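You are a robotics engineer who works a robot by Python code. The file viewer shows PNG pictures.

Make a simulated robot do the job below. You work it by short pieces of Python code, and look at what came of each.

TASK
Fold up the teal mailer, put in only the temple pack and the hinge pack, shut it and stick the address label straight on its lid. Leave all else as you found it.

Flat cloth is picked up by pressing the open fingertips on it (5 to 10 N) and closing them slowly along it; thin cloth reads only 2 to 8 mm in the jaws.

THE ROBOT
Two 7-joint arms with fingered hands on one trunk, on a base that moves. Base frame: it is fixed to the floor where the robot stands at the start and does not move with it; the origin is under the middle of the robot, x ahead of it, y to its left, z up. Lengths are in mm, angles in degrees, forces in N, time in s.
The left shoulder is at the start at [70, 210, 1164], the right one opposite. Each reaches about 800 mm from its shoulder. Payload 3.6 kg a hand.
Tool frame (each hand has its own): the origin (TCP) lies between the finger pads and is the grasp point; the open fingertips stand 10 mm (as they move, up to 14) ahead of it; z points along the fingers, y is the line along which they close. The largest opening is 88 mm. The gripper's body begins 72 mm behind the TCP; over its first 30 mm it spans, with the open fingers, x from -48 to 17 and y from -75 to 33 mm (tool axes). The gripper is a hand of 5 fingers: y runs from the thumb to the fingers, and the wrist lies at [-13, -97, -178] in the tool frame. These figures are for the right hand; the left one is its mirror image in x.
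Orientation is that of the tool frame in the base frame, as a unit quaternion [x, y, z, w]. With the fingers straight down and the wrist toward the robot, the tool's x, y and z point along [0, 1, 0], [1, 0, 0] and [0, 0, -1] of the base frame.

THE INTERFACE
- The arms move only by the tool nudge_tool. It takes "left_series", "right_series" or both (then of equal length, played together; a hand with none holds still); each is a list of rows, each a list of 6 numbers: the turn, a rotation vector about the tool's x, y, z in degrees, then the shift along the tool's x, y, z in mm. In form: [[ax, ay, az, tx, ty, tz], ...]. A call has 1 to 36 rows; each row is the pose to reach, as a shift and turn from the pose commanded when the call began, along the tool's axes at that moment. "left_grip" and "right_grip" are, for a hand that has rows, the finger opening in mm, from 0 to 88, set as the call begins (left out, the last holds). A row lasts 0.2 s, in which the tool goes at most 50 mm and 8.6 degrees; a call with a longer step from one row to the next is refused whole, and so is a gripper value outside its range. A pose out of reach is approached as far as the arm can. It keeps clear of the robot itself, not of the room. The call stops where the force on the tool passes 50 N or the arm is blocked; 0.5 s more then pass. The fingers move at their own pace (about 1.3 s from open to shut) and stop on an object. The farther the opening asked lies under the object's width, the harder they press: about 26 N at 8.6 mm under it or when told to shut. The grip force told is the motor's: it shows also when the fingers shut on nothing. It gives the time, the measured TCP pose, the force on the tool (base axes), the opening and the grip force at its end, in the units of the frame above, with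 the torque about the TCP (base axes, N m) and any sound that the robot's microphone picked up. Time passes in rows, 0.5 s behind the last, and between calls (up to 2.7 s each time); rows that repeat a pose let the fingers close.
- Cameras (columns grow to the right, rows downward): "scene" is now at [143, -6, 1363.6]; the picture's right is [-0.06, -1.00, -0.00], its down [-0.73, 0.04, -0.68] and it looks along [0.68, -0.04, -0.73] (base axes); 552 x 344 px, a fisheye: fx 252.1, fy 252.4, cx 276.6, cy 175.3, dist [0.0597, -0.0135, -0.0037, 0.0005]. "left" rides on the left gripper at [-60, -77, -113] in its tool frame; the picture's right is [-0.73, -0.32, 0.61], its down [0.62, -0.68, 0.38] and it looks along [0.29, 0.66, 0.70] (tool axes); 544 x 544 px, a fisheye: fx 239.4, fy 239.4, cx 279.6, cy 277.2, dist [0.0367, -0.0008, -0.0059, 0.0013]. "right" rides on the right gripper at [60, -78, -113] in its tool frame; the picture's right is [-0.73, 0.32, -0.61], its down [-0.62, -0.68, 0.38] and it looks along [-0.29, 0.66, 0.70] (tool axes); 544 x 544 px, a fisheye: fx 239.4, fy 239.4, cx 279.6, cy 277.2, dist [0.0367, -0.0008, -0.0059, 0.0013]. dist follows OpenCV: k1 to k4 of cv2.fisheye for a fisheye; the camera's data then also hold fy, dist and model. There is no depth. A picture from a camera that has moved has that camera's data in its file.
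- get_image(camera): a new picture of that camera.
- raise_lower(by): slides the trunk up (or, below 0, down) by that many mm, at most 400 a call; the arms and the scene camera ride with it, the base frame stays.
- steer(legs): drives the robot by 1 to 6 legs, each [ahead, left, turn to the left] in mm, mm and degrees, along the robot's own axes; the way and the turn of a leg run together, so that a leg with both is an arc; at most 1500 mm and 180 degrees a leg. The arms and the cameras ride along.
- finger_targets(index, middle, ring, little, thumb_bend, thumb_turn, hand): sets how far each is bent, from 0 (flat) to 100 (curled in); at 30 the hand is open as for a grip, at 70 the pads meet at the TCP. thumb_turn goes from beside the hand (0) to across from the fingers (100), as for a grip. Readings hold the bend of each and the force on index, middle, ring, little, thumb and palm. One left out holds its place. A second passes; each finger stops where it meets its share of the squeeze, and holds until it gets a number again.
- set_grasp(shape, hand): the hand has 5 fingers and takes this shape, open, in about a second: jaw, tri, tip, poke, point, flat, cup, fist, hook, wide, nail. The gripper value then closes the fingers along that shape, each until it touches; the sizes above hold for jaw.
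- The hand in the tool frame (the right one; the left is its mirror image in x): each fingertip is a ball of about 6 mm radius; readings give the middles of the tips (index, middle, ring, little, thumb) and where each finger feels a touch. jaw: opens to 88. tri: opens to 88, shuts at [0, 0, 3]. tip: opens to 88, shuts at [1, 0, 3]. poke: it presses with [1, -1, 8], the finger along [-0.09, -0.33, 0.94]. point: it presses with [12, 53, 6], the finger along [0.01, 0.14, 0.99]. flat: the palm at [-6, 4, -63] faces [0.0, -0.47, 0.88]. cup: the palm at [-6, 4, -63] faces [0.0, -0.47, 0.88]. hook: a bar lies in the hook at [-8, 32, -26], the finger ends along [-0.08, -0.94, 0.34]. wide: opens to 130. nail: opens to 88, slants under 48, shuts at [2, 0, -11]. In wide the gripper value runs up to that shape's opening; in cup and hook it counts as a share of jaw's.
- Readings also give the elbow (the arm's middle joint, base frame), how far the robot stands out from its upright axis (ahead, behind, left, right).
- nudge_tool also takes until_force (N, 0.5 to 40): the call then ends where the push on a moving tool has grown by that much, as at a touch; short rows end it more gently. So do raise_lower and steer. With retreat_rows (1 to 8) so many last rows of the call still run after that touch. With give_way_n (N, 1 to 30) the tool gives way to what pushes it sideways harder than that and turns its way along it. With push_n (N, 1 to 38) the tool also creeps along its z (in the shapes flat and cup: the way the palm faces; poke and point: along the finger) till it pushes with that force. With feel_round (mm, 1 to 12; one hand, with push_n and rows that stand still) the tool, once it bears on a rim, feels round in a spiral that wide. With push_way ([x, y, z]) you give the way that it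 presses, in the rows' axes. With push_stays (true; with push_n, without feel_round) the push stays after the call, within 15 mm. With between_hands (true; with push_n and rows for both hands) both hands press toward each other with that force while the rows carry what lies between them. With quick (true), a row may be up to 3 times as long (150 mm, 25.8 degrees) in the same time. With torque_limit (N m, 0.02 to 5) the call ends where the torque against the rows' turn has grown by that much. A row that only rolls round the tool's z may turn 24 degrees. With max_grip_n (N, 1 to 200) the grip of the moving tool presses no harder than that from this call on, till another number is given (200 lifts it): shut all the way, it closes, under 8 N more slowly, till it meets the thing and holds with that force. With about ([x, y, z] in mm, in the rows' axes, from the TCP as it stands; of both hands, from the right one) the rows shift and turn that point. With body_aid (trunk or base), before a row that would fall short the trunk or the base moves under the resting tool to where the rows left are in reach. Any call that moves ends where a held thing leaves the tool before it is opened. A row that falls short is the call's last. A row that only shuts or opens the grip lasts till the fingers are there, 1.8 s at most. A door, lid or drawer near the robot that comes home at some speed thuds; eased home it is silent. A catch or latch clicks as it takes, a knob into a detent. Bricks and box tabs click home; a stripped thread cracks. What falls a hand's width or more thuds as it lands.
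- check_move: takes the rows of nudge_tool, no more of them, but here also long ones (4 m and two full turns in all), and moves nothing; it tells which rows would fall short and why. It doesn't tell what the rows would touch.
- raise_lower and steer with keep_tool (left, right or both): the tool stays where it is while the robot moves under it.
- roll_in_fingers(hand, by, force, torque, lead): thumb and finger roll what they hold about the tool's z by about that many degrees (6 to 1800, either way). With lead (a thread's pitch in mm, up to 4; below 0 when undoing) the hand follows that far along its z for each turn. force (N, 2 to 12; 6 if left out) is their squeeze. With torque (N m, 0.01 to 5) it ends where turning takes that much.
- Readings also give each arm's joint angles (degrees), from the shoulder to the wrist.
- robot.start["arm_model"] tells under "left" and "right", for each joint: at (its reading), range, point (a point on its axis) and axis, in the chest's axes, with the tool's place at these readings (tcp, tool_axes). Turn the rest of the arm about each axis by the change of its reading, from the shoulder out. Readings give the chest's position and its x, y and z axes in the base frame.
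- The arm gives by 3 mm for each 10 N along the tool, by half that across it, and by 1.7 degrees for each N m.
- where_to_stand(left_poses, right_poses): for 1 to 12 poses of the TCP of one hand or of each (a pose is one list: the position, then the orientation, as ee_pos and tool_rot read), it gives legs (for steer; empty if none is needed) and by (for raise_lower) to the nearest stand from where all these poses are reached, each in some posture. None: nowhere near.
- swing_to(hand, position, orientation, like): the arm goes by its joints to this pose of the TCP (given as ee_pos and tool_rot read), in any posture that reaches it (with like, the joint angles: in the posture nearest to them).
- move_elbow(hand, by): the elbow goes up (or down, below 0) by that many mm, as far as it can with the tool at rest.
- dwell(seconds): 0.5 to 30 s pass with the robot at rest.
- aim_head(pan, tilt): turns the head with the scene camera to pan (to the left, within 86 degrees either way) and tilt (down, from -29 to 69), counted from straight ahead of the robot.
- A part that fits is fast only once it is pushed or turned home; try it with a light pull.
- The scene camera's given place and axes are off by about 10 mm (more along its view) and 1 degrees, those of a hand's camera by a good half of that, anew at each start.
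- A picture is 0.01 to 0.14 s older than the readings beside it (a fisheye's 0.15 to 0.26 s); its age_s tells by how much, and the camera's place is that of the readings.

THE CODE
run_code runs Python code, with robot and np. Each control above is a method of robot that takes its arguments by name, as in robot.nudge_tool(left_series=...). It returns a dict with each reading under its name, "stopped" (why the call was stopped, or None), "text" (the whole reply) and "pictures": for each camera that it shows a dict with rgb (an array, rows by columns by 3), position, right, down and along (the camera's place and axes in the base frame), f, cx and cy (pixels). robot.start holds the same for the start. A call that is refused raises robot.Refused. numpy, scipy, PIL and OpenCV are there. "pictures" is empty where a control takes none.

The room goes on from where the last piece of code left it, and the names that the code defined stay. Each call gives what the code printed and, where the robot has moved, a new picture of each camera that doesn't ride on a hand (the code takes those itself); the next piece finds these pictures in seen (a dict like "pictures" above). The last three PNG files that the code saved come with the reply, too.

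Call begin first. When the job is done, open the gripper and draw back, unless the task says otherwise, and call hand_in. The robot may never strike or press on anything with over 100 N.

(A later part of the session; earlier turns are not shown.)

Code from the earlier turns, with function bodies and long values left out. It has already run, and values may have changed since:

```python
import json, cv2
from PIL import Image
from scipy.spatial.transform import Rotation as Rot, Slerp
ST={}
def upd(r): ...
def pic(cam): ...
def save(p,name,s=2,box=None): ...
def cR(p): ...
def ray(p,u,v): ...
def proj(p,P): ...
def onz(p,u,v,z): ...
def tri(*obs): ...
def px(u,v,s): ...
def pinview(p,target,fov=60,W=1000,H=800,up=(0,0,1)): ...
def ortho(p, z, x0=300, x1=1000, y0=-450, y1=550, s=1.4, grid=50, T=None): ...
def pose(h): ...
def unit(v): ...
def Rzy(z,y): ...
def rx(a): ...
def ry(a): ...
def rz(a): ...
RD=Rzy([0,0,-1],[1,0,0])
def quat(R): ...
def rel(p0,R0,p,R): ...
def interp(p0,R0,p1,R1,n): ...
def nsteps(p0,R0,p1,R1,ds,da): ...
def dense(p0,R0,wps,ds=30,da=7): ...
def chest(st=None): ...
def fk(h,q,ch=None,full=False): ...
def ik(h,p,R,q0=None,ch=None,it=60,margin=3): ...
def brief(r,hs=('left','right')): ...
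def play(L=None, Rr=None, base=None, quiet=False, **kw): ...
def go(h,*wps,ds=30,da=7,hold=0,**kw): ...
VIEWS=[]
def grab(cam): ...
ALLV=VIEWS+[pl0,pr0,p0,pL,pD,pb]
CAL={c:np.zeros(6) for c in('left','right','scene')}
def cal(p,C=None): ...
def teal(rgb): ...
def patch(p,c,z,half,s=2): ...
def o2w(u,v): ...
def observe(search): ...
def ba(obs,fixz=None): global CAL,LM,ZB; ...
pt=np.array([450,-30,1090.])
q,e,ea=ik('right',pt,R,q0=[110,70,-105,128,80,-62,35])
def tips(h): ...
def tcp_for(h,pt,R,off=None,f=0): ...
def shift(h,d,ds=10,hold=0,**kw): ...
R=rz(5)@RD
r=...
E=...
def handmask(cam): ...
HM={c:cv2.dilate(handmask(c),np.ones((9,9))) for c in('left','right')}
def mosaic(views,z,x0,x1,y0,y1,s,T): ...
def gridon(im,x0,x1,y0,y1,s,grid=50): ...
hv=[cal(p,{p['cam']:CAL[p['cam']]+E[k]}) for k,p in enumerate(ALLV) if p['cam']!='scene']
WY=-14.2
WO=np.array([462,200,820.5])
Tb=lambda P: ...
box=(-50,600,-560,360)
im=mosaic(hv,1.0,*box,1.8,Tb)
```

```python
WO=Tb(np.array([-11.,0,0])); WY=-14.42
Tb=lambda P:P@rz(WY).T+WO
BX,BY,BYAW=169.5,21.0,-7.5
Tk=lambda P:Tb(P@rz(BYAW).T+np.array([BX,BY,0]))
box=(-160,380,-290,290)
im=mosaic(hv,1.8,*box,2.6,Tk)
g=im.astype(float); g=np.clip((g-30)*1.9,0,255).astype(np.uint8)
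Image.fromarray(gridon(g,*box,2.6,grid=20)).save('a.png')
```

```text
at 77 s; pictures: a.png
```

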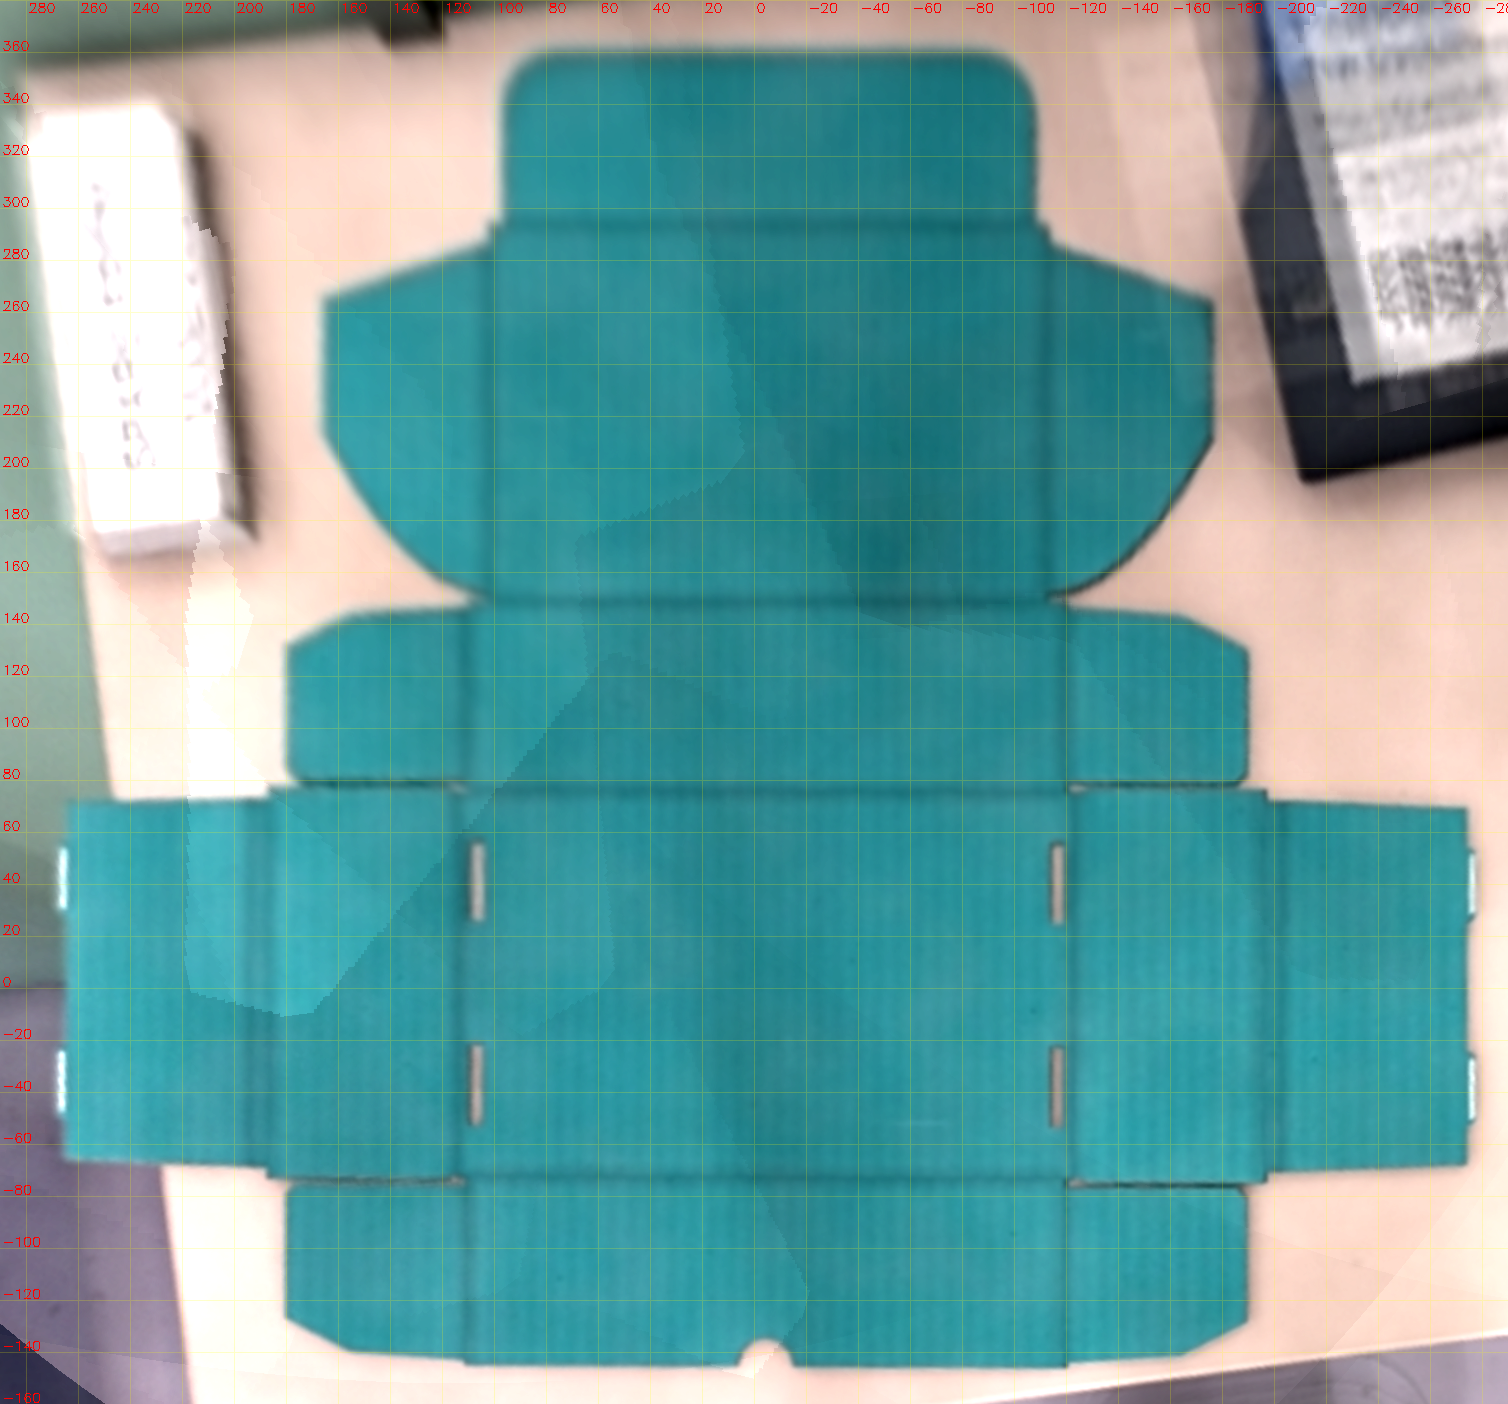

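```python
RW=rz(WY)
def toW(P): return (np.asarray(P,float)-WO)@RW
def pose(h): return toW(ST[h+'_ee_pos']), RW.T@Rot.from_quat(ST[h+'_tool_rot']).as_matrix()
def chest(st=None):
    st=st or ST
    return toW(st['chest position']), RW.T@np.array(st['chest axes'],float).T
def camW(p):
    q=cal(p); q['position']=toW(q['position'])
    for k in('right','down','along'): q[k]=RW.T@q[k]
    return q
def grab(cam,wait=False):
    if wait: upd(robot.dwell(seconds=0.5))
    r=robot.get_image(camera=cam); upd(r); p=r['pictures'][cam]; p['cam']=cam
    q=camW(p); q['tips']={h:tips(h) for h in('left','right')}; q['poses']={h:pose(h) for h in('left','right')}
    return q
def force(h,mean=True):
    return RW.T@np.array(ST[h+'_force'])
def brief(r,hs=('left','right')):
    s='t=%.1f'%ST['time']+(' STOP: '+r['stopped'][:110] if r.get('stopped') else '')
    for h in hs:
        F=r.get(h+'_mean force',ST[h+'_force'])
        s+='\n %s p=%s F%s=%s w=%s ff=%s q=%s'%(h,np.round(pose(h)[0],1),'m' if h+'_mean force' in r else '',np.round(RW.T@np.array(F),1),ST[h+'_gripper_width'],ST[h+'_finger forces'],[round(x) for x in ST[h+'_joint angles']])
    known=set(robot.start.keys())
    for k,v in r.items():
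        if k not in known and 'mean force' not in k and 'joints allow' not in k and not k.startswith('stopped'): s+='\n  * %s: %s'%(k,v)
    print(s)
def swing(h,p,R,like=None):
    q,e,ea=ik(h,np.array(p,float),R,q0=like)
    r=upd(robot.swing_to(hand=h,position=Tb(np.array(p,float)).tolist(),orientation=quat(RW@R),like=q.tolist())); brief(r,[h]); return r
def fing(h,*a,**k):
    names=('index','middle','ring','little','thumb_bend','thumb_turn')
    d={n:v for n,v in zip(names,a) if v is not None}; d.update(k)
    return upd(robot.finger_targets(hand=h,**d))
def shape(h,s): return upd(robot.set_grasp(shape=s,hand=h))
print(chest(),pose('left')[0],pose('right')[0])
go('right',([120,-60,200],rz(15)@RD))
go('left',([130,130,230],rz(-55)@RD))
FD=[]
for b in (0,15,30,50,70,85,100):
    fing('right',b,b,b,b,0 if b>0 else 0,0); FD.append((list(ST['right_bend']),np.array(ST['right_fingertips']),grab('left')))
    print(b,ST['right_bend'],ST['right_fingertips'])
ims=[pinview(f[2],[140,-60,240],fov=55,W=500,H=450) for f in FD[:6]]
Image.fromarray(np.vstack([np.hstack(ims[:3]),np.hstack(ims[3:])])).save('a.png')
```

```text
(array([-402.23,  -34.45,  418.7 ]), array([[ 1., -0.,  0.],
       [ 0.,  1.,  0.],
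       [-0., -0.,  1.]])) [ 30.56 236.77 280.6 ] [ 124.61 -134.61   65.4 ]
t=79.0
 right p=[119.6 -58.4 200.9] F=[0.5 0.6 1.1] w=0.1 ff=[0.0, 0.0, 0.0, 0.0, 0.0, 0.0] q=[86, 31, -92, 110, 50, -72, 70]
t=81.3
 left p=[130.8 129.6 228.1] F=[ 0.8 -0.1  0.4] w=87.8 ff=[0.1, 0.0, 0.1, 0.0, 0.0, 0.0] q=[100, 54, -104, 102, 101, -46, -11]
0 [7.0, 74.0, 76.0, 78.0, 0.0, 49.0] [[8.5, 73.9, -12.2], [-8.0, 10.9, -14.7], [-22.0, 6.6, -18.2], [-33.2, 3.1, -29.1], [61.9, -60.8, -28.0]]
15 [15.0, 29.0, 34.0, 48.0, 0.0, 3.0] [[7.2, 66.1, -6.6], [-9.8, 52.7, -0.8], [-23.7, 47.1, -4.9], [-36.8, 34.0, -17.6], [89.5, -38.5, -75.0]]
30 [31.0, 30.0, 30.0, 36.0, 0.0, 5.0] [[4.6, 50.7, 1.9], [-8.6, 49.6, 3.3], [-22.5, 50.1, -0.3], [-36.8, 43.7, -13.5], [90.7, -38.9, -76.2]]
50 [49.0, 50.0, 49.0, 49.0, 0.0, 5.0] [[5.1, 29.4, 2.3], [-8.8, 27.7, 3.1], [-23.1, 28.9, 1.2], [-36.7, 30.1, -10.6], [90.7, -38.9, -76.2]]
70 [67.0, 69.0, 70.0, 70.0, 0.0, 5.0] [[5.2, 8.2, 3.9], [-9.6, 7.8, 2.5], [-22.8, 5.8, -0.7], [-34.7, 8.8, -10.7], [90.7, -38.9, -76.2]]
85 [80.0, 84.0, 84.0, 82.0, 0.0, 5.0] [[4.2, -10.6, -11.7], [-8.1, -11.4, -20.4], [-20.7, -13.7, -23.9], [-31.5, -11.0, -24.8], [90.7, -38.9, -76.2]]
100 [92.0, 98.0, 98.0, 94.0, 0.0, 5.0] [[2.9, -14.2, -35.3], [-7.7, -7.7, -46.4], [-20.2, -10.9, -49.7], [-27.9, -15.5, -46.8], [90.7, -38.9, -76.2]]
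at 91 s; pictures: scene, a.png
```

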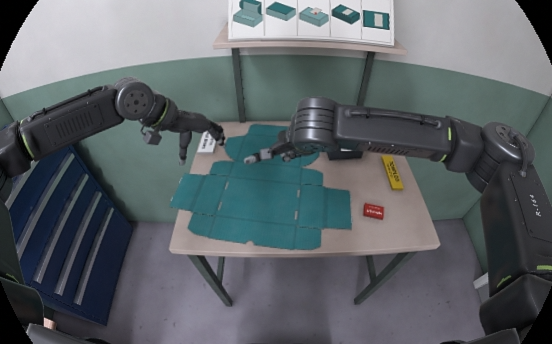

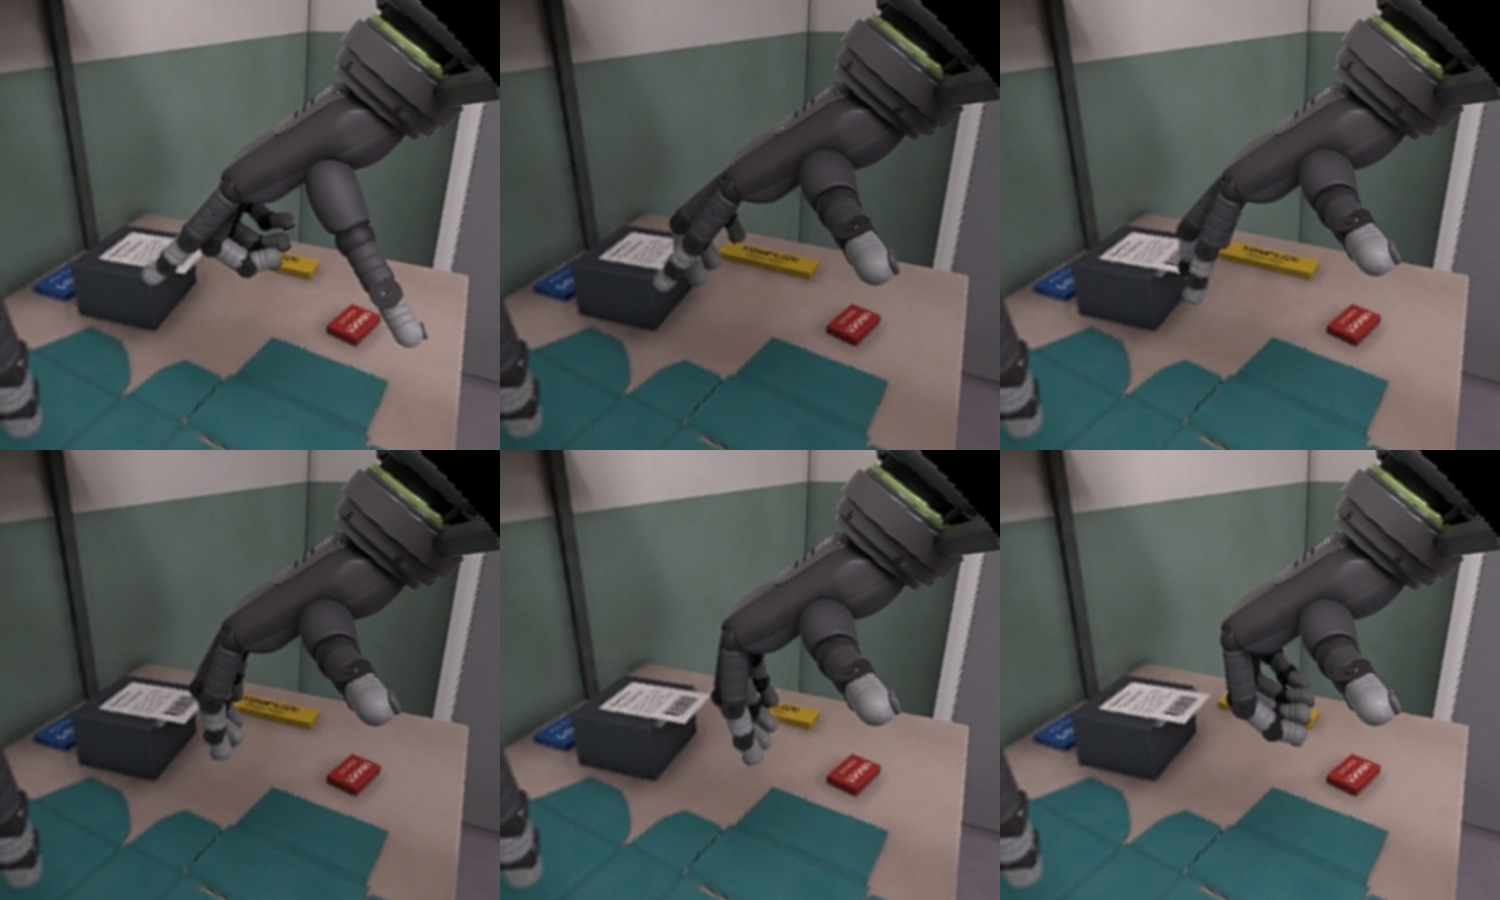

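```python
def toolview(g,h,x=5,s=2.4,yr=(-130,110),zr=(-170,30)):
    p,R=g['poses'][h]
    W=int((yr[1]-yr[0])*s); H=int((zr[1]-zr[0])*s)
    Y,Z=np.meshgrid(yr[1]-(np.arange(W)+.5)/s,zr[0]+(np.arange(H)+.5)/s)
    P=np.stack([np.full_like(Y,x),Y,Z],-1)@R.T+p
    uv=proj(g,P).astype(np.float32); im=cv2.remap(g['rgb'],uv[...,0],uv[...,1],cv2.INTER_CUBIC)
    im=np.clip((im/255.)**0.7*255,0,255).astype(np.uint8); ov=im.copy()
    for y in range(-120,101,20):
        c=int((yr[1]-y)*s); cv2.line(ov,(c,0),(c,H),(255,255,0),1)
        for a in(im,ov): cv2.putText(a,str(y),(c+2,12),0,0.4,(255,0,0),1)
    for z in range(-160,21,20):
        r=int((z-zr[0])*s); cv2.line(ov,(0,r),(W,r),(255,255,0),1)
        for a in(im,ov): cv2.putText(a,str(z),(2,r-2),0,0.4,(255,0,0),1)
    im=cv2.addWeighted(im,0.8,ov,0.2,0)
    for t in (g['tips'][h]-p)@R: cv2.circle(im,(int((yr[1]-t[1])*s),int((t[2]-zr[0])*s)),int(6*s),(255,0,0),1)
    return im
def grip(h,w,n=1,**kw):
    return upd(robot.nudge_tool(**{h+'_series':[[0]*6]*n,h+'_grip':w},**kw))
go('right',([120,-30,250],rz(0)@RD))
go('left',([150,110,200],rz(-75)@ry(-20)@RD))
ims=[]
for s_,w in(('flat',None),('jaw',0),('poke',None),('nail',48),('nail',25),('hook',None)):
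    if ST['right_shape']!=s_: shape('right',s_)
    if w is not None: grip('right',w)
    upd(robot.dwell(seconds=1.0))
    g=grab('left'); ims.append(toolview(g,'right')); print(s_,w,ST['right_bend'],ST['right_fingertips'])
Image.fromarray(np.vstack([np.hstack(ims[:3]),np.hstack(ims[3:])])).save('a.png')
```

```text
t=92.8
 right p=[121.4 -30.1 248.2] F=[-0.3 -0.6 -1. ] w=81.1 ff=[0.0, 0.0, 0.0, 0.0, 0.0, 0.0] q=[100, 21, -99, 106, 60, -80, 90]
t=94.3
 left p=[150.8 110.4 200.9] F=[ 0.9  0.9 -0.2] w=87.8 ff=[0.0, 0.0, 0.0, 0.0, 0.0, 0.0] q=[77, 53, -85, 89, 130, -45, -62]
flat None [0.0, 0.0, 0.0, 0.0, 32.0, 0.0] [[10.0, 80.9, -19.8], [-9.4, 88.5, -16.2], [-27.9, 82.3, -20.4], [-47.0, 62.7, -30.8], [34.0, 47.6, -39.7]]
jaw 0 [71.0, 72.0, 71.0, 48.0, 74.0, 100.0] [[5.0, 0.8, 3.2], [-9.8, 1.0, 2.4], [-23.8, 1.4, -0.8], [-35.8, 30.7, -10.3], [-1.9, 1.4, -0.2]]
poke None [71.0, 93.0, 95.0, 96.0, 100.0, 100.0] [[2.9, 1.2, 3.8], [-8.1, -2.8, -39.5], [-21.1, -5.7, -46.4], [-31.5, -7.2, -52.7], [5.1, -1.8, -33.8]]
nail 48 [55.0, 93.0, 95.0, 96.0, 38.0, 100.0] [[0.5, 30.0, -11.1], [-8.1, -2.8, -39.5], [-20.8, -6.2, -47.0], [-30.4, -8.1, -52.6], [0.8, -29.9, -11.2]]
nail 25 [70.0, 93.0, 95.0, 96.0, 50.0, 100.0] [[1.1, 17.9, -10.1], [-6.9, -3.3, -40.0], [-21.7, -6.2, -45.7], [-31.3, -6.5, -51.4], [0.8, -18.7, -11.6]]
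hook None [59.0, 53.0, 58.0, 68.0, 75.0, 13.0] [[7.1, 28.0, -13.8], [-7.4, 30.5, -8.0], [-23.3, 25.5, -12.6], [-39.8, 17.5, -25.3], [42.1, 40.4, -35.6]]
at 114 s; pictures: scene, a.png
```

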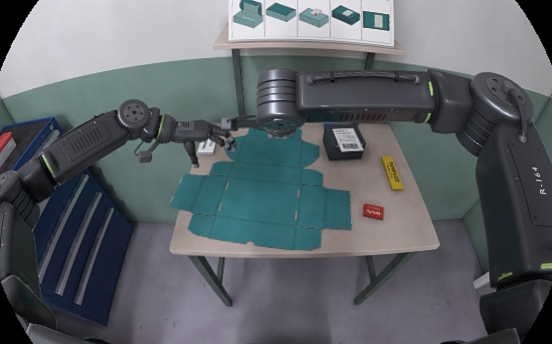

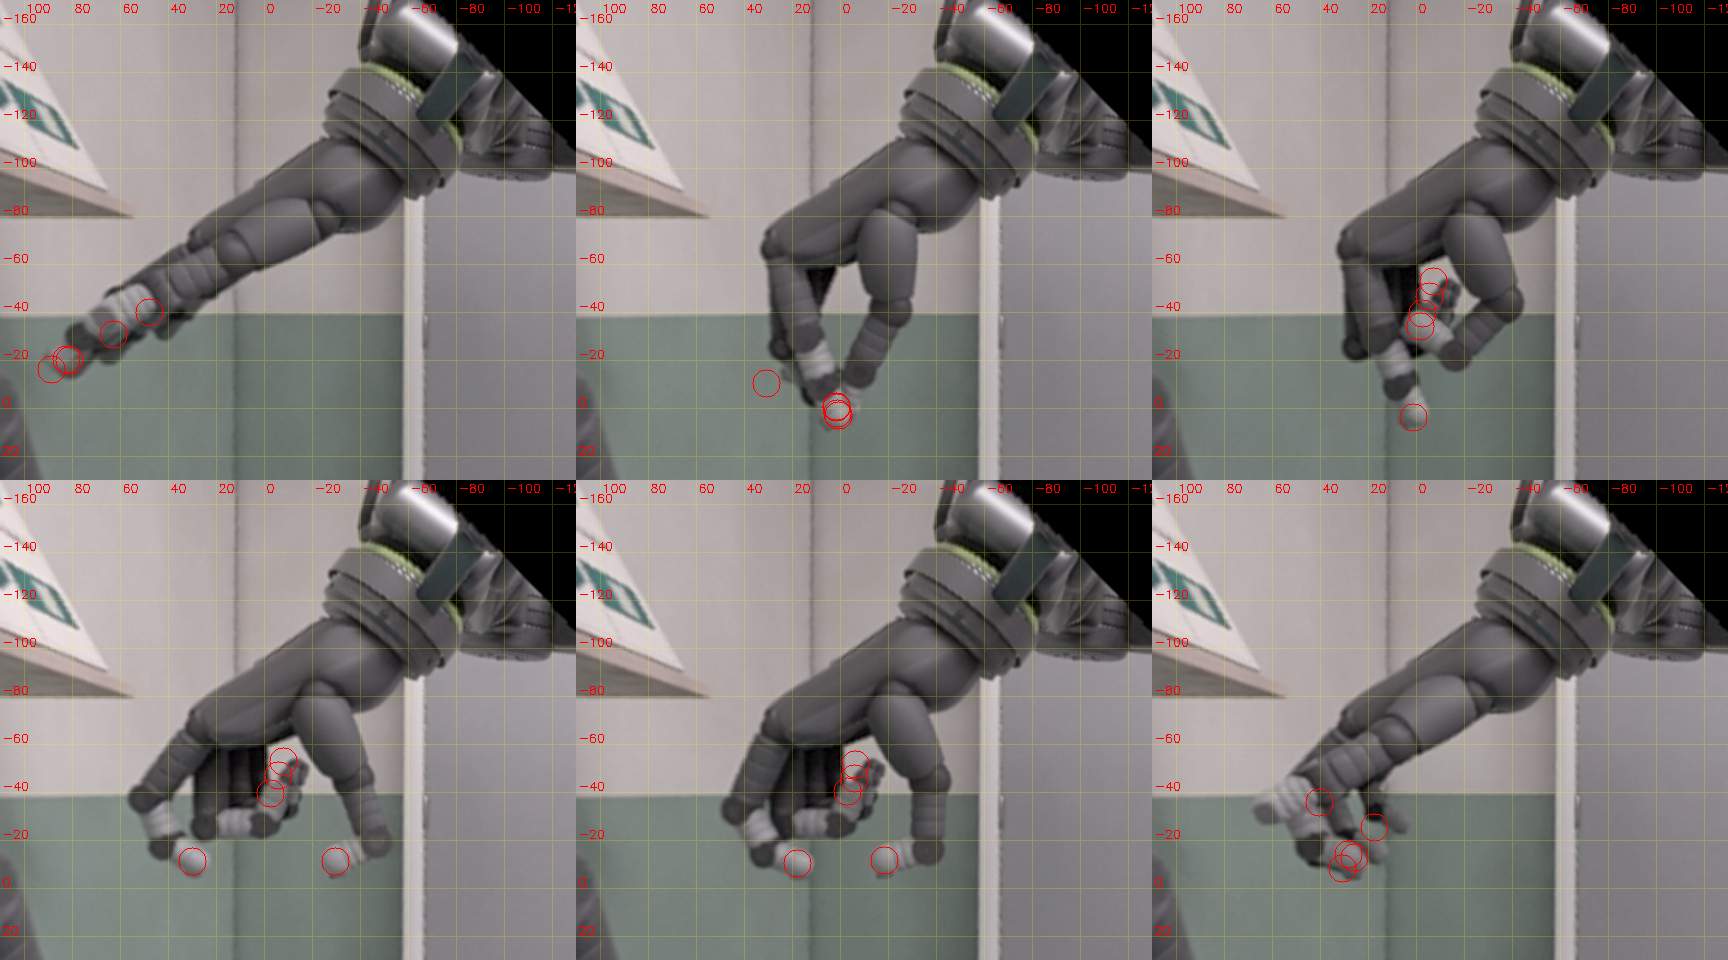

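```python
BOX=dict(x=170.2,y=16.1,yaw=-7.75,z=1.0,pitch=0.,roll=0.)
for k in 'F B FL FR BL BR lid tuck WL WR SL SR RL RR IL IR'.split(): BOX[k]=0.
def panels(b):
    R=rz(b['yaw'])@ry(b['pitch'])@rx(b['roll']); o=np.array([b['x'],b['y'],b['z']]); ex,ey,ez=R.T
    P={}
    def add(nm,o,u,v,n,poly):
        t=np.radians(b.get(nm,0)); u2=u*np.cos(t)+n*np.sin(t); n2=-u*np.sin(t)+n*np.cos(t)
        pl=np.array(poly,float); P[nm]=dict(o=o,u=u2,v=v,n=n2,u0=u,n0=n,poly=pl,pts=o+pl[:,:1]*u2+pl[:,1:]*v); return P[nm]
    add('base',o,ex,ey,ez,[(-74,-118.6),(74,-118.6),(74,118.6),(-74,118.6)])
    ear=[(0,3),(66,3),(69.6,7),(69.6,55),(45,67.5),(0,70.5)]
    F=add('F',o-74*ex,-ex,ey,ez,[(0,-115.4),(72.3,-115.4),(72.3,-10),(65,-7),(62.5,0),(65,7),(72.3,10),(72.3,115.4),(0,115.4)])
    B=add('B',o+74*ex,ex,ey,ez,[(0,-115.4),(73.8,-115.4),(73.8,115.4),(0,115.4)])
    Ld=add('lid',B['o']+73.8*B['u'],B['u'],ey,B['n'],[(0,-107.7),(144,-107.7),(144,107.7),(0,107.7)])
    add('tuck',Ld['o']+144*Ld['u'],Ld['u'],ey,Ld['n'],[(0,-103),(49,-103),(63,-97),(69,-83),(69,83),(63,97),(49,103),(0,103)])
    for s,sg in(('L',1),('R',-1)):
        for nm,W in(('F',F),('B',B)): add(nm+s,W['o']+sg*115.4*ey,sg*ey,W['u'],W['n'],ear)
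        add('W'+s,Ld['o']+sg*107.7*ey,sg*ey,Ld['u'],Ld['n'],[(0,1),(10,3),(22,9),(42,30),(64,62),(64,115),(0,138)])
        S=add('S'+s,o+sg*118.6*ey,sg*ey,ex,ez,[(0,-75),(73,-75),(73,75),(0,75)])
        Rl=add('R'+s,S['o']+73*S['u'],S['u'],ex,S['n'],[(0,-71),(7.1,-71),(7.1,71),(0,71)])
        add('I'+s,Rl['o']+7.1*Rl['u'],Rl['u'],ex,Rl['n'],[(0,-71),(70.8,-68.5),(70.8,68.5),(0,71)])
    return P
def pt(b,nm,u,v,n=0):
    p=panels(b)[nm]; return p['o']+u*p['u']+v*p['v']+n*p['n']
class PV:
    def __init__(s,g,target,fov=60,W=1000,H=800,up=(0,0,1)):
        s.g=g; s.o=np.array(g['position']); a=unit(np.array(target,float)-s.o); r=unit(np.cross(a,up)); d=np.cross(a,r)
        s.R=np.array([r,d,a]).T; s.f=W/2/np.tan(np.radians(fov/2)); s.W,s.H=W,H
        im=pinview(g,target,fov,W,H,up); s.im=np.clip((im/255.)**0.8*255,0,255).astype(np.uint8)
    def uv(s,P):
        q=(np.asarray(P,float)-s.o)@s.R; z=np.maximum(q[...,2],1e-3); return np.stack([s.W/2+s.f*q[...,0]/z,s.H/2+s.f*q[...,1]/z],-1)
    def raw(s,u,v):
        return (s.g,*proj(s.g,s.o+100*s.R@np.array([(u-s.W/2)/s.f,(v-s.H/2)/s.f,1])))
    def onz(s,u,v,z): return onz(*s.raw(u,v),z)
    def draw(s,b=None,names=None,col=(255,60,60)):
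        im=s.im.copy()
        if b is not None:
            for nm,p in panels(b).items():
                if names and nm not in names: continue
                if (((p['pts']-s.o)@s.R)[:,2]<5).any(): continue
                cv2.polylines(im,[np.round(s.uv(p['pts'])*8).astype(np.int32)],True,col,1,cv2.LINE_AA,3)
        return im
def out(im,name): Image.fromarray(im).save(name)
PVS={}
def look(cams=('scene','left','right'),target=None,b='cur',fov=None,W=1000,H=760):
    b=BOX if isinstance(b,str) else b
    target=np.array([BOX['x']+20,BOX['y'],30]) if target is None else np.array(target,float)
    for c,nm in zip(cams,'abc'):
        g=grab(c); d=np.linalg.norm(g['position']-target)
        f=(fov[c] if isinstance(fov,dict) else fov) or min(105,2*np.degrees(np.arctan(300/d)))
        PVS[c]=PV(g,target,f,W,H); out(PVS[c].draw(b),nm+'.png')
shape('right','jaw'); grip('right',88)
play(L=dense(*pose('left'),[(np.array([90,190,170.]),rz(-45)@RD)]),Rr=dense(*pose('right'),[(np.array([70,-170,170.]),rz(40)@RD)]))
look()
```

```text
t=118.2
 left p=[ 89.5 190.9 172.9] F=[-0.1 -0.2 -0.5] w=87.8 ff=[0.0, 0.0, 0.0, 0.1, 0.0, 0.0] q=[96, 67, -109, 113, 86, -40, 0]
 right p=[  69.3 -168.4  169.8] F=[-0.   0.2  0.5] w=79.5 ff=[0.0, 0.1, 0.1, 0.1, 0.1, 0.1] q=[99, 56, -115, 122, 60, -42, 41]
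at 121 s; pictures: scene, a.png, b.png, c.png
```

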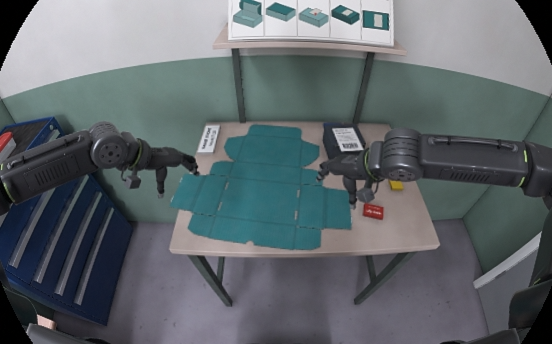

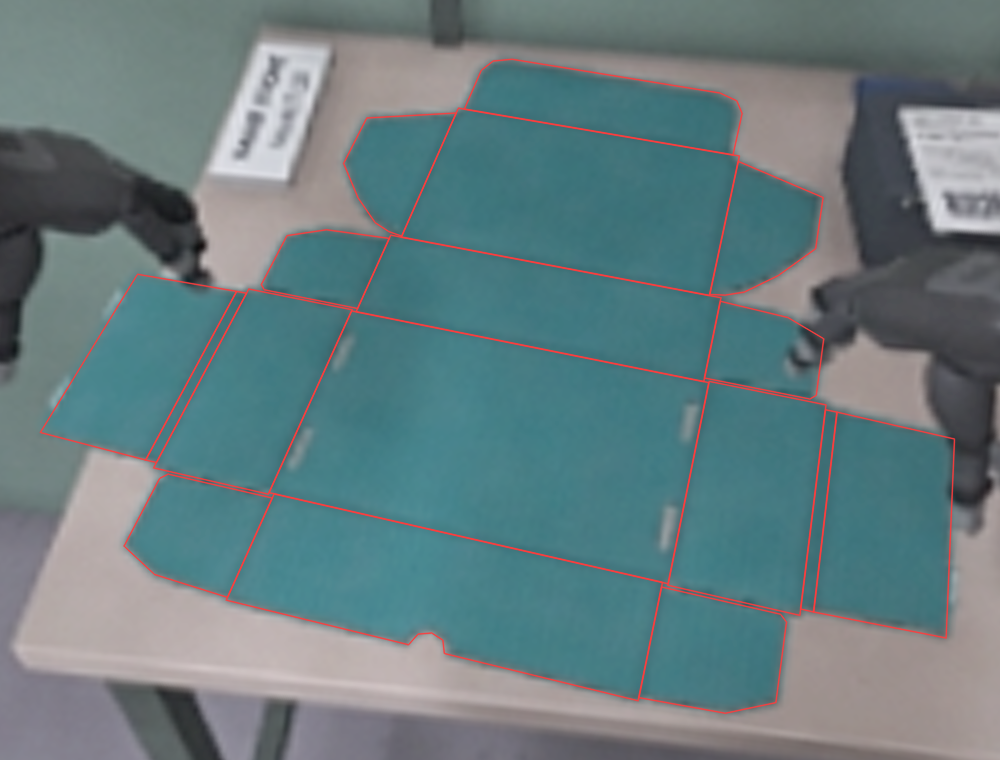

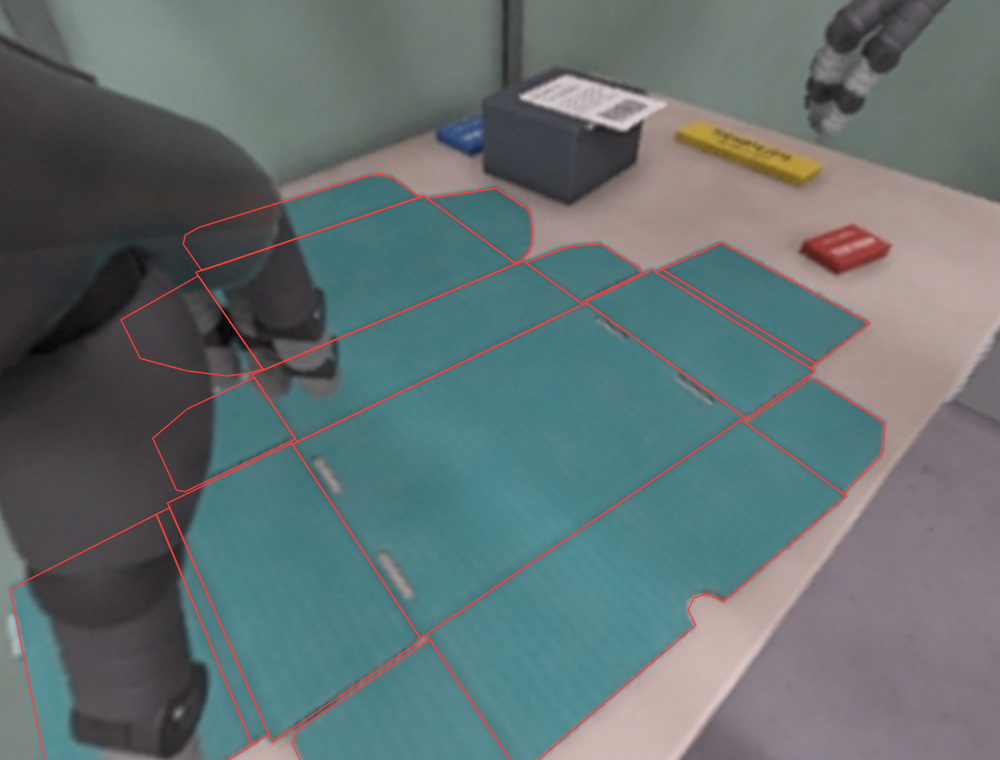

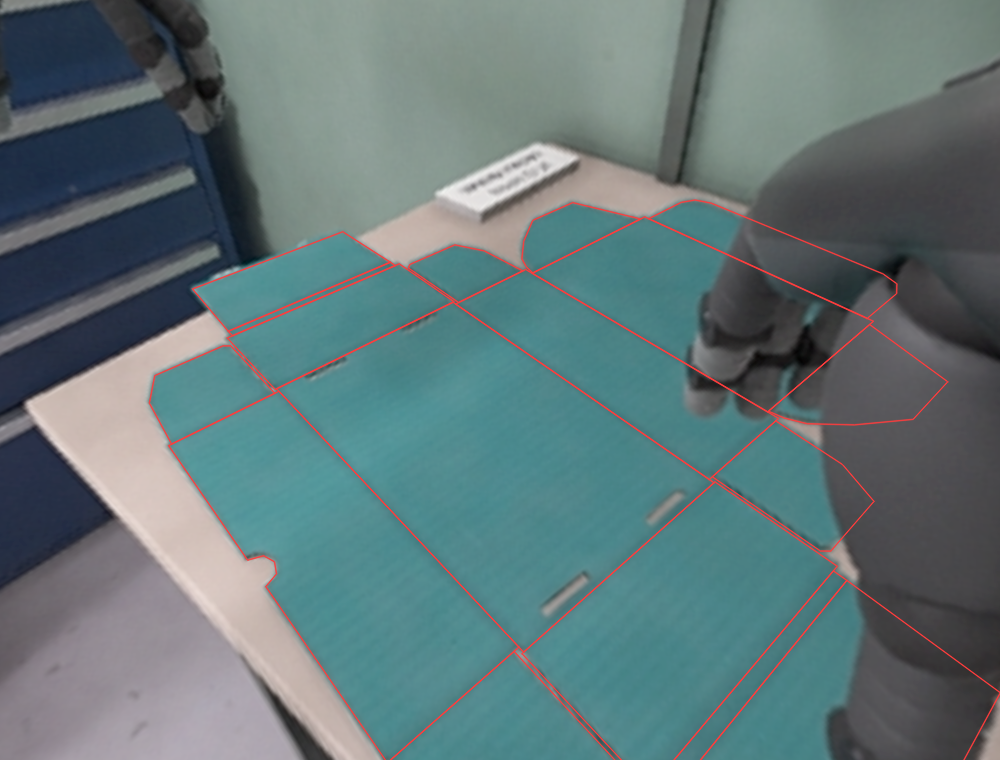

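```python
def settle(t=0.6,hs=('left','right'),show=True):
    r=upd(robot.dwell(seconds=t))
    if show: brief(r,hs)
    return {h:RW.T@np.array(r[h+'_mean force']) for h in('left','right')}
def gotip(h,P,R=None,off=None,f=0,via=(),fix=False,**kw):
    R=pose(h)[1] if R is None else R
    w=[(tcp_for(h,x,R,off,f),R) for x in list(via)+[P]]
    r=go(h,*w,**kw)
    if fix and not r['stopped']:
        upd(robot.dwell(seconds=0.5))
        kw2={k:v for k,v in kw.items() if k in('quiet',)}
        r=go(h,(tcp_for(h,P,R,off,f),R),**kw2)
    return r
def press(h,F=4,d=(0,0,-1),maxd=30,k=2.0):
    d=unit(d); r=shift(h,d*maxd,ds=2,until_force=min(F,2),quiet=True)
    for i in range(3):
        f=-settle(0.6,show=False)[h]@d
        if abs(F-f)<0.25*F: break
        shift(h,d*np.clip((F-f)/k,-3,3),quiet=True)
    print(h,'pressing',round(f,1),'tip',tips(h)[0],ST[h+'_finger forces'])
shape('left','poke'); shape('right','poke'); settle(1,show=False)
RL0=rz(-40)@RD; RR0=rz(40)@RD
a=pt(BOX,'base',10,75,25); b=pt(BOX,'base',10,-75,25)
play(L=dense(*pose('left'),[(tcp_for('left',a+[0,0,40],RL0),RL0),(tcp_for('left',a,RL0),RL0)]),Rr=dense(*pose('right'),[(tcp_for('right',b+[0,0,40],RR0),RR0),(tcp_for('right',b,RR0),RR0)]))
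press('left'); press('right')
look(('scene',))
```

```text
t=129.4
 left p=[190.2  88.1  28.5] F=[0.4 0.4 0.1] w=0.3 ff=[0.1, 0.0, 0.0, 0.0, 0.0, 0.1] q=[76, 34, -109, 77, 75, -25, 14]
 right p=[171.9 -61.8  29.7] F=[ 1.3  0.5 -0.5] w=0.0 ff=[0.0, 0.0, 0.2, 0.1, 0.0, 0.0] q=[78, 24, -112, 80, 58, -29, 39]
t=132.1 STOP: stopped in row 11 (left hand): the force on the tool changed by as much as was asked; the commanded pose now l
 left p=[189.8  89.8  11.7] F=[ 0.3 -0.3  1.5] w=0.3 ff=[0.9, 0.0, 0.0, 0.0, 0.1, 0.0] q=[74, 33, -109, 75, 75, -24, 12]
  * left_touch: [[-3.6, 4.3, 9.0], None, None, None, None]
left pressing 3.9 tip [188.88  87.87   7.61] [3.8, 0.0, 0.1, 0.0, 0.1, 0.0]
t=136.7 STOP: stopped in row 12 (right hand): the force on the tool changed by as much as was asked; the commanded pose now 
 right p=[172.5 -60.6  11.2] F=[-1.1  1.   0.1] w=0.0 ff=[0.3, 0.1, 0.0, 0.0, 0.1, 0.0] q=[76, 22, -112, 77, 57, -28, 38]
  * left_touch: [[-4.2, 4.4, 8.9], None, None, None, None]
right pressing 1.8 tip [169.81 -58.5    8.9 ] [5.3, 0.1, 0.1, 0.0, 0.0, 0.0]
at 140 s; pictures: scene, a.png
```

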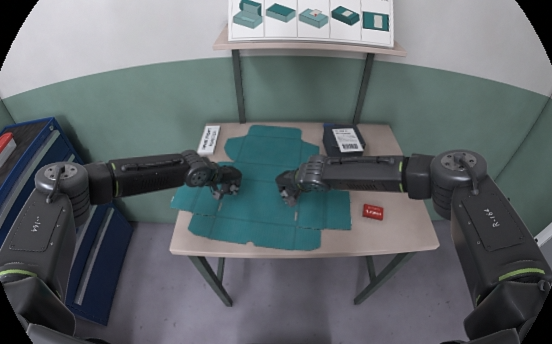

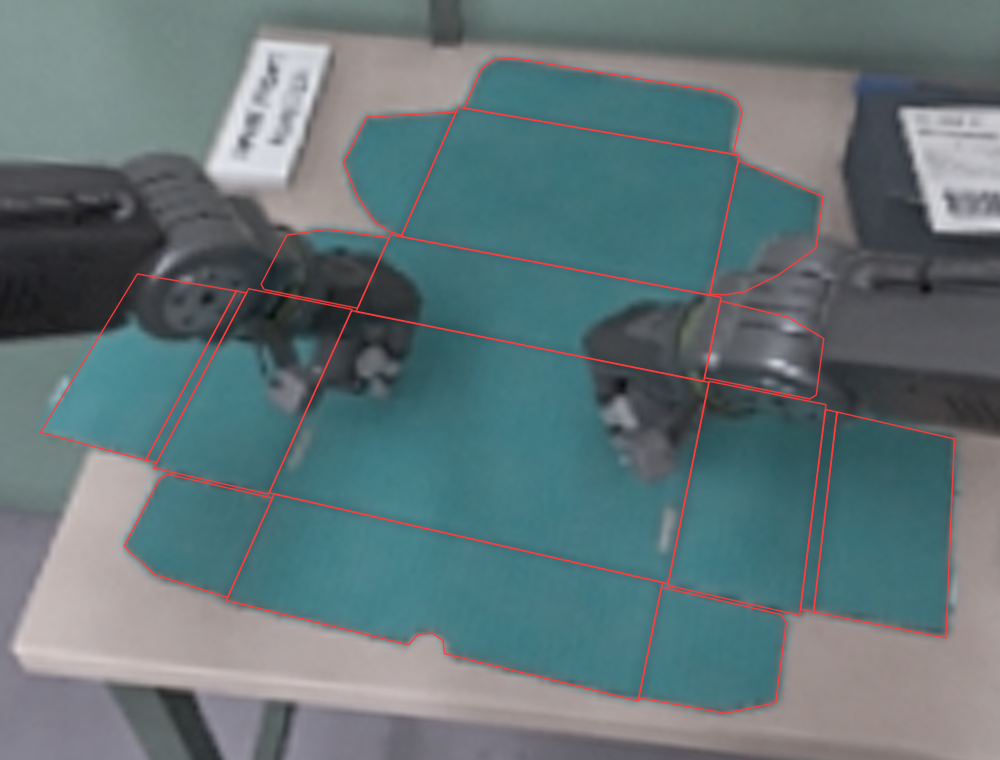

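```python
def dragposes(h,b0,path,ds=5):
    p,R=pose(h); c0=np.array([b0['x'],b0['y'],0]); w=[]
    for x,y,yaw in path:
        D=rz(yaw-b0['yaw']); w.append((np.array([x,y,0])+D@(p-c0),D@R))
    return w
def drag(hs,path,n=14):
    seq={}
    full=[]; cur=np.array([BOX['x'],BOX['y'],BOX['yaw']])
    for w in path:
        w=np.array(w,float); m=max(2,int(np.ceil(max(np.linalg.norm((w-cur)[:2])/6,abs(w[2]-cur[2])/2))))
        full+=[cur+(w-cur)*i/m for i in range(1,m+1)]; cur=w
    for h in hs: seq[h]=dragposes(h,BOX,full)
    r=play(L=seq.get('left'),Rr=seq.get('right'))
    BOX['x'],BOX['y'],BOX['yaw']=cur
    return r
drag(('left','right'),[(115,12,-6.5),(92,6,0)])
settle(); look()
```

```text
t=143.8
 left p=[100.6  81.7  11.7] F=[1.2 0.6 1.1] w=0.3 ff=[1.5, 0.0, 0.0, 0.1, 0.0, 0.0] q=[64, 44, -98, 101, 35, -39, 49]
 right p=[104.3 -68.9  11. ] F=[2.8 1.2 9.5] w=0.0 ff=[8.9, 0.0, 0.0, 0.1, 0.0, 0.0] q=[75, 30, -113, 93, 46, -29, 42]
  * left_touch: [[-4.3, 2.7, 9.1], None, None, None, None]
  * right_touch: [[4.2, 5.9, 9.1], None, None, None, None]
t=144.4
 left p=[100.5  81.6  11.7] Fm=[ 0.5 -0.1  1.2] w=0.3 ff=[1.5, 0.1, 0.1, 0.1, 0.0, 0.0] q=[64, 44, -98, 101, 35, -39, 49]
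 right p=[104. -69.  11.] Fm=[2.5 0.9 9.1] w=0.0 ff=[9.1, 0.1, 0.0, 0.0, 0.0, 0.0] q=[75, 30, -113, 93, 46, -29, 42]
  * left_touch: [[-3.3, 3.0, 8.6], None, None, None, None]
  * right_touch: [[5.4, 7.9, 9.0], None, None, None, None]
at 144 s; pictures: scene, a.png, b.png, c.png
```

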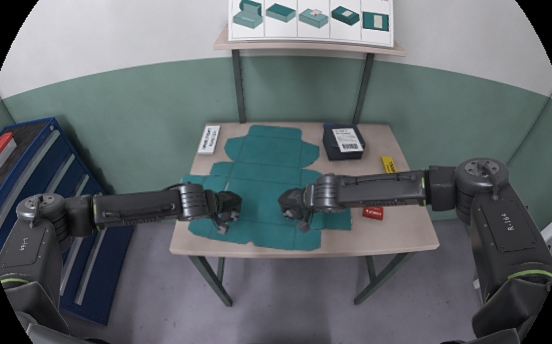

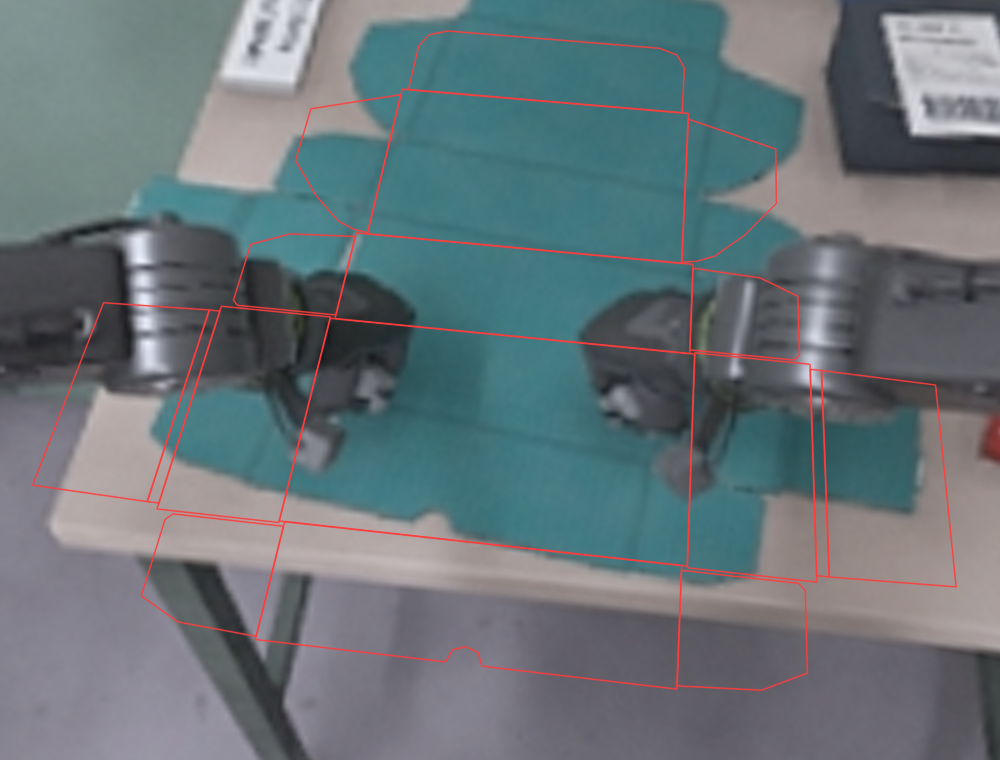

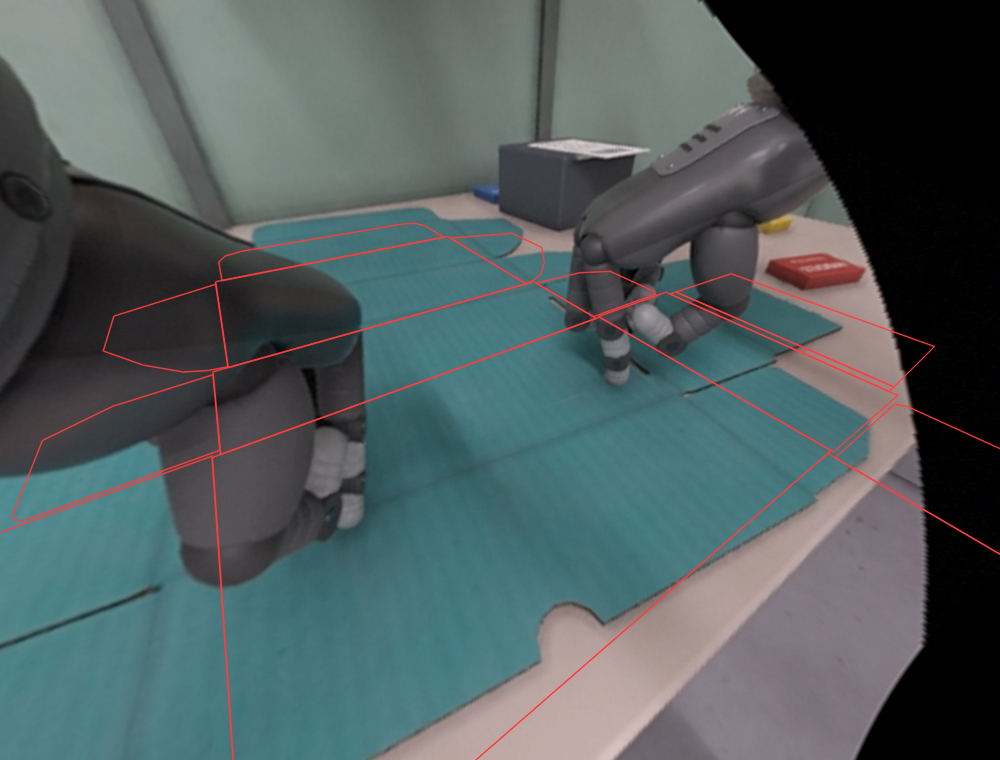

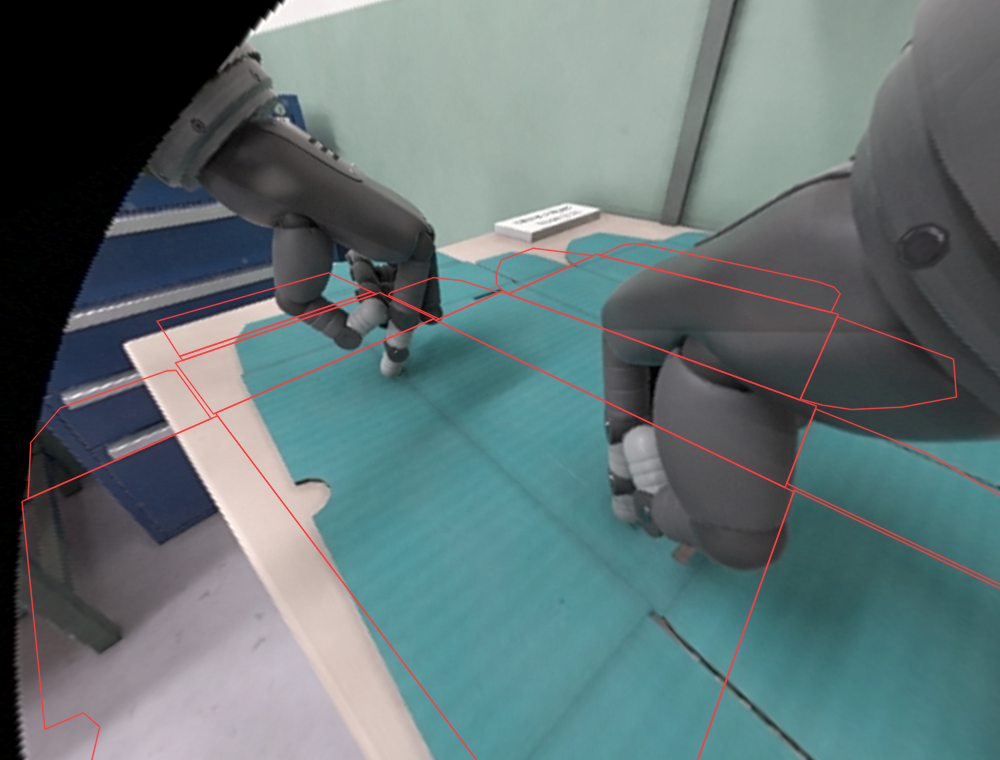

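```python
BOX.update(x=170.2,y=16.1,yaw=-7.75)
def both(wl,wr,ds=30,da=7,**kw):
    sl=dense(*pose('left'),wl,ds,da) if wl else None; sr=dense(*pose('right'),wr,ds,da) if wr else None
    return play(L=sl,Rr=sr,**kw)
def up(h,dz): p,R=pose(h); return (p+[0,0,dz],R)
both([up('left',30),(np.array([110,130,60.]),rz(-40)@RD)],[up('right',30),(np.array([100,-110,60.]),rz(40)@RD)],quiet=True)
shape('left','flat'); shape('right','flat'); settle(1,show=False)
print(ST['left_fingertips'],ST['right_fingertips'])
RL0=rz(-30)@RD; RR0=rz(25)@RD
a=pt(BOX,'base',30,70,22); b=pt(BOX,'base',30,-70,22)
both([(tcp_for('left',a,RL0,f=1),RL0)],[(tcp_for('right',b,RR0,f=1),RR0)])
press('left',5); press('right',5)
settle()
look(('scene',))
```

```text
[[-9.0, 77.5, -16.5], [9.0, 90.5, -15.3], [26.8, 78.4, -16.3], [45.9, 63.2, -30.0], [-33.7, 48.4, -40.2]] [[9.7, 80.7, -21.5], [-9.2, 86.3, -13.5], [-26.7, 82.0, -20.3], [-46.5, 63.9, -31.1], [34.0, 46.9, -39.2]]
t=149.8
 left p=[127.9 121.    6.3] F=[-1.3 -0.5 -0.7] w=0.3 ff=[0.0, 0.0, 0.0, 0.1, 0.1, 0.0] q=[66, 46, -100, 95, 42, -34, 43]
 right p=[105.4 -87.1   7.9] F=[ 0.4 -0.3 -1.1] w=80.7 ff=[0.0, 0.0, 0.1, 0.0, 0.0, 0.0] q=[68, 33, -104, 98, 29, -47, 69]
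t=152.5 STOP: stopped in row 11 (left hand): the force on the tool changed by as much as was asked; the commanded pose now l
 left p=[126.6 119.   -9.7] F=[0.2 0.5 0.5] w=0.3 ff=[0.0, 0.5, 0.4, 0.0, 0.0, 0.0] q=[64, 44, -101, 92, 39, -32, 45]
  * left_touch: [None, [9.3, 88.9, -11.8], [26.3, 79.3, -11.6], None, None]
left pressing 3.9 tip [192.01  69.55  10.25] [0.0, 1.7, 2.0, 0.0, 0.0, 0.0]
t=158.6 STOP: stopped in row 10 (right hand): the force on the tool changed by as much as was asked; the commanded pose now 
 right p=[105.1 -87.7  -7.9] F=[0.2 0.6 0. ] w=80.7 ff=[0.0, 0.8, 0.1, 0.1, 0.0, 0.0] q=[65, 32, -104, 96, 26, -46, 69]
  * left_touch: [None, [8.8, 89.3, -11.8], None, None, None]
  * right_touch: [None, [-9.5, 87.2, -9.8], None, None, None]
right pressing 1.8 tip [173.84 -43.01  11.99] [0.1, 3.2, 0.0, 0.0, 0.1, 0.1]
t=163.4
 left p=[126.5 119.1 -10.6] Fm=[ 0.4 -0.   2.3] w=0.2 ff=[0.0, 2.3, 0.1, 0.0, 0.1, 0.0] q=[63, 45, -100, 92, 38, -31, 45]
 right p=[104.5 -85.9 -13. ] Fm=[ 0.4 -0.5  1.3] w=80.7 ff=[0.0, 0.4, 0.2, 0.0, 0.0, 0.1] q=[64, 32, -104, 95, 26, -46, 69]
  * left_touch: [None, [8.9, 88.7, -11.8], None, None, None]
  * right_touch: [None, [-7.7, 90.2, -15.3], None, None, None]
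at 163 s; pictures: scene, a.png
```

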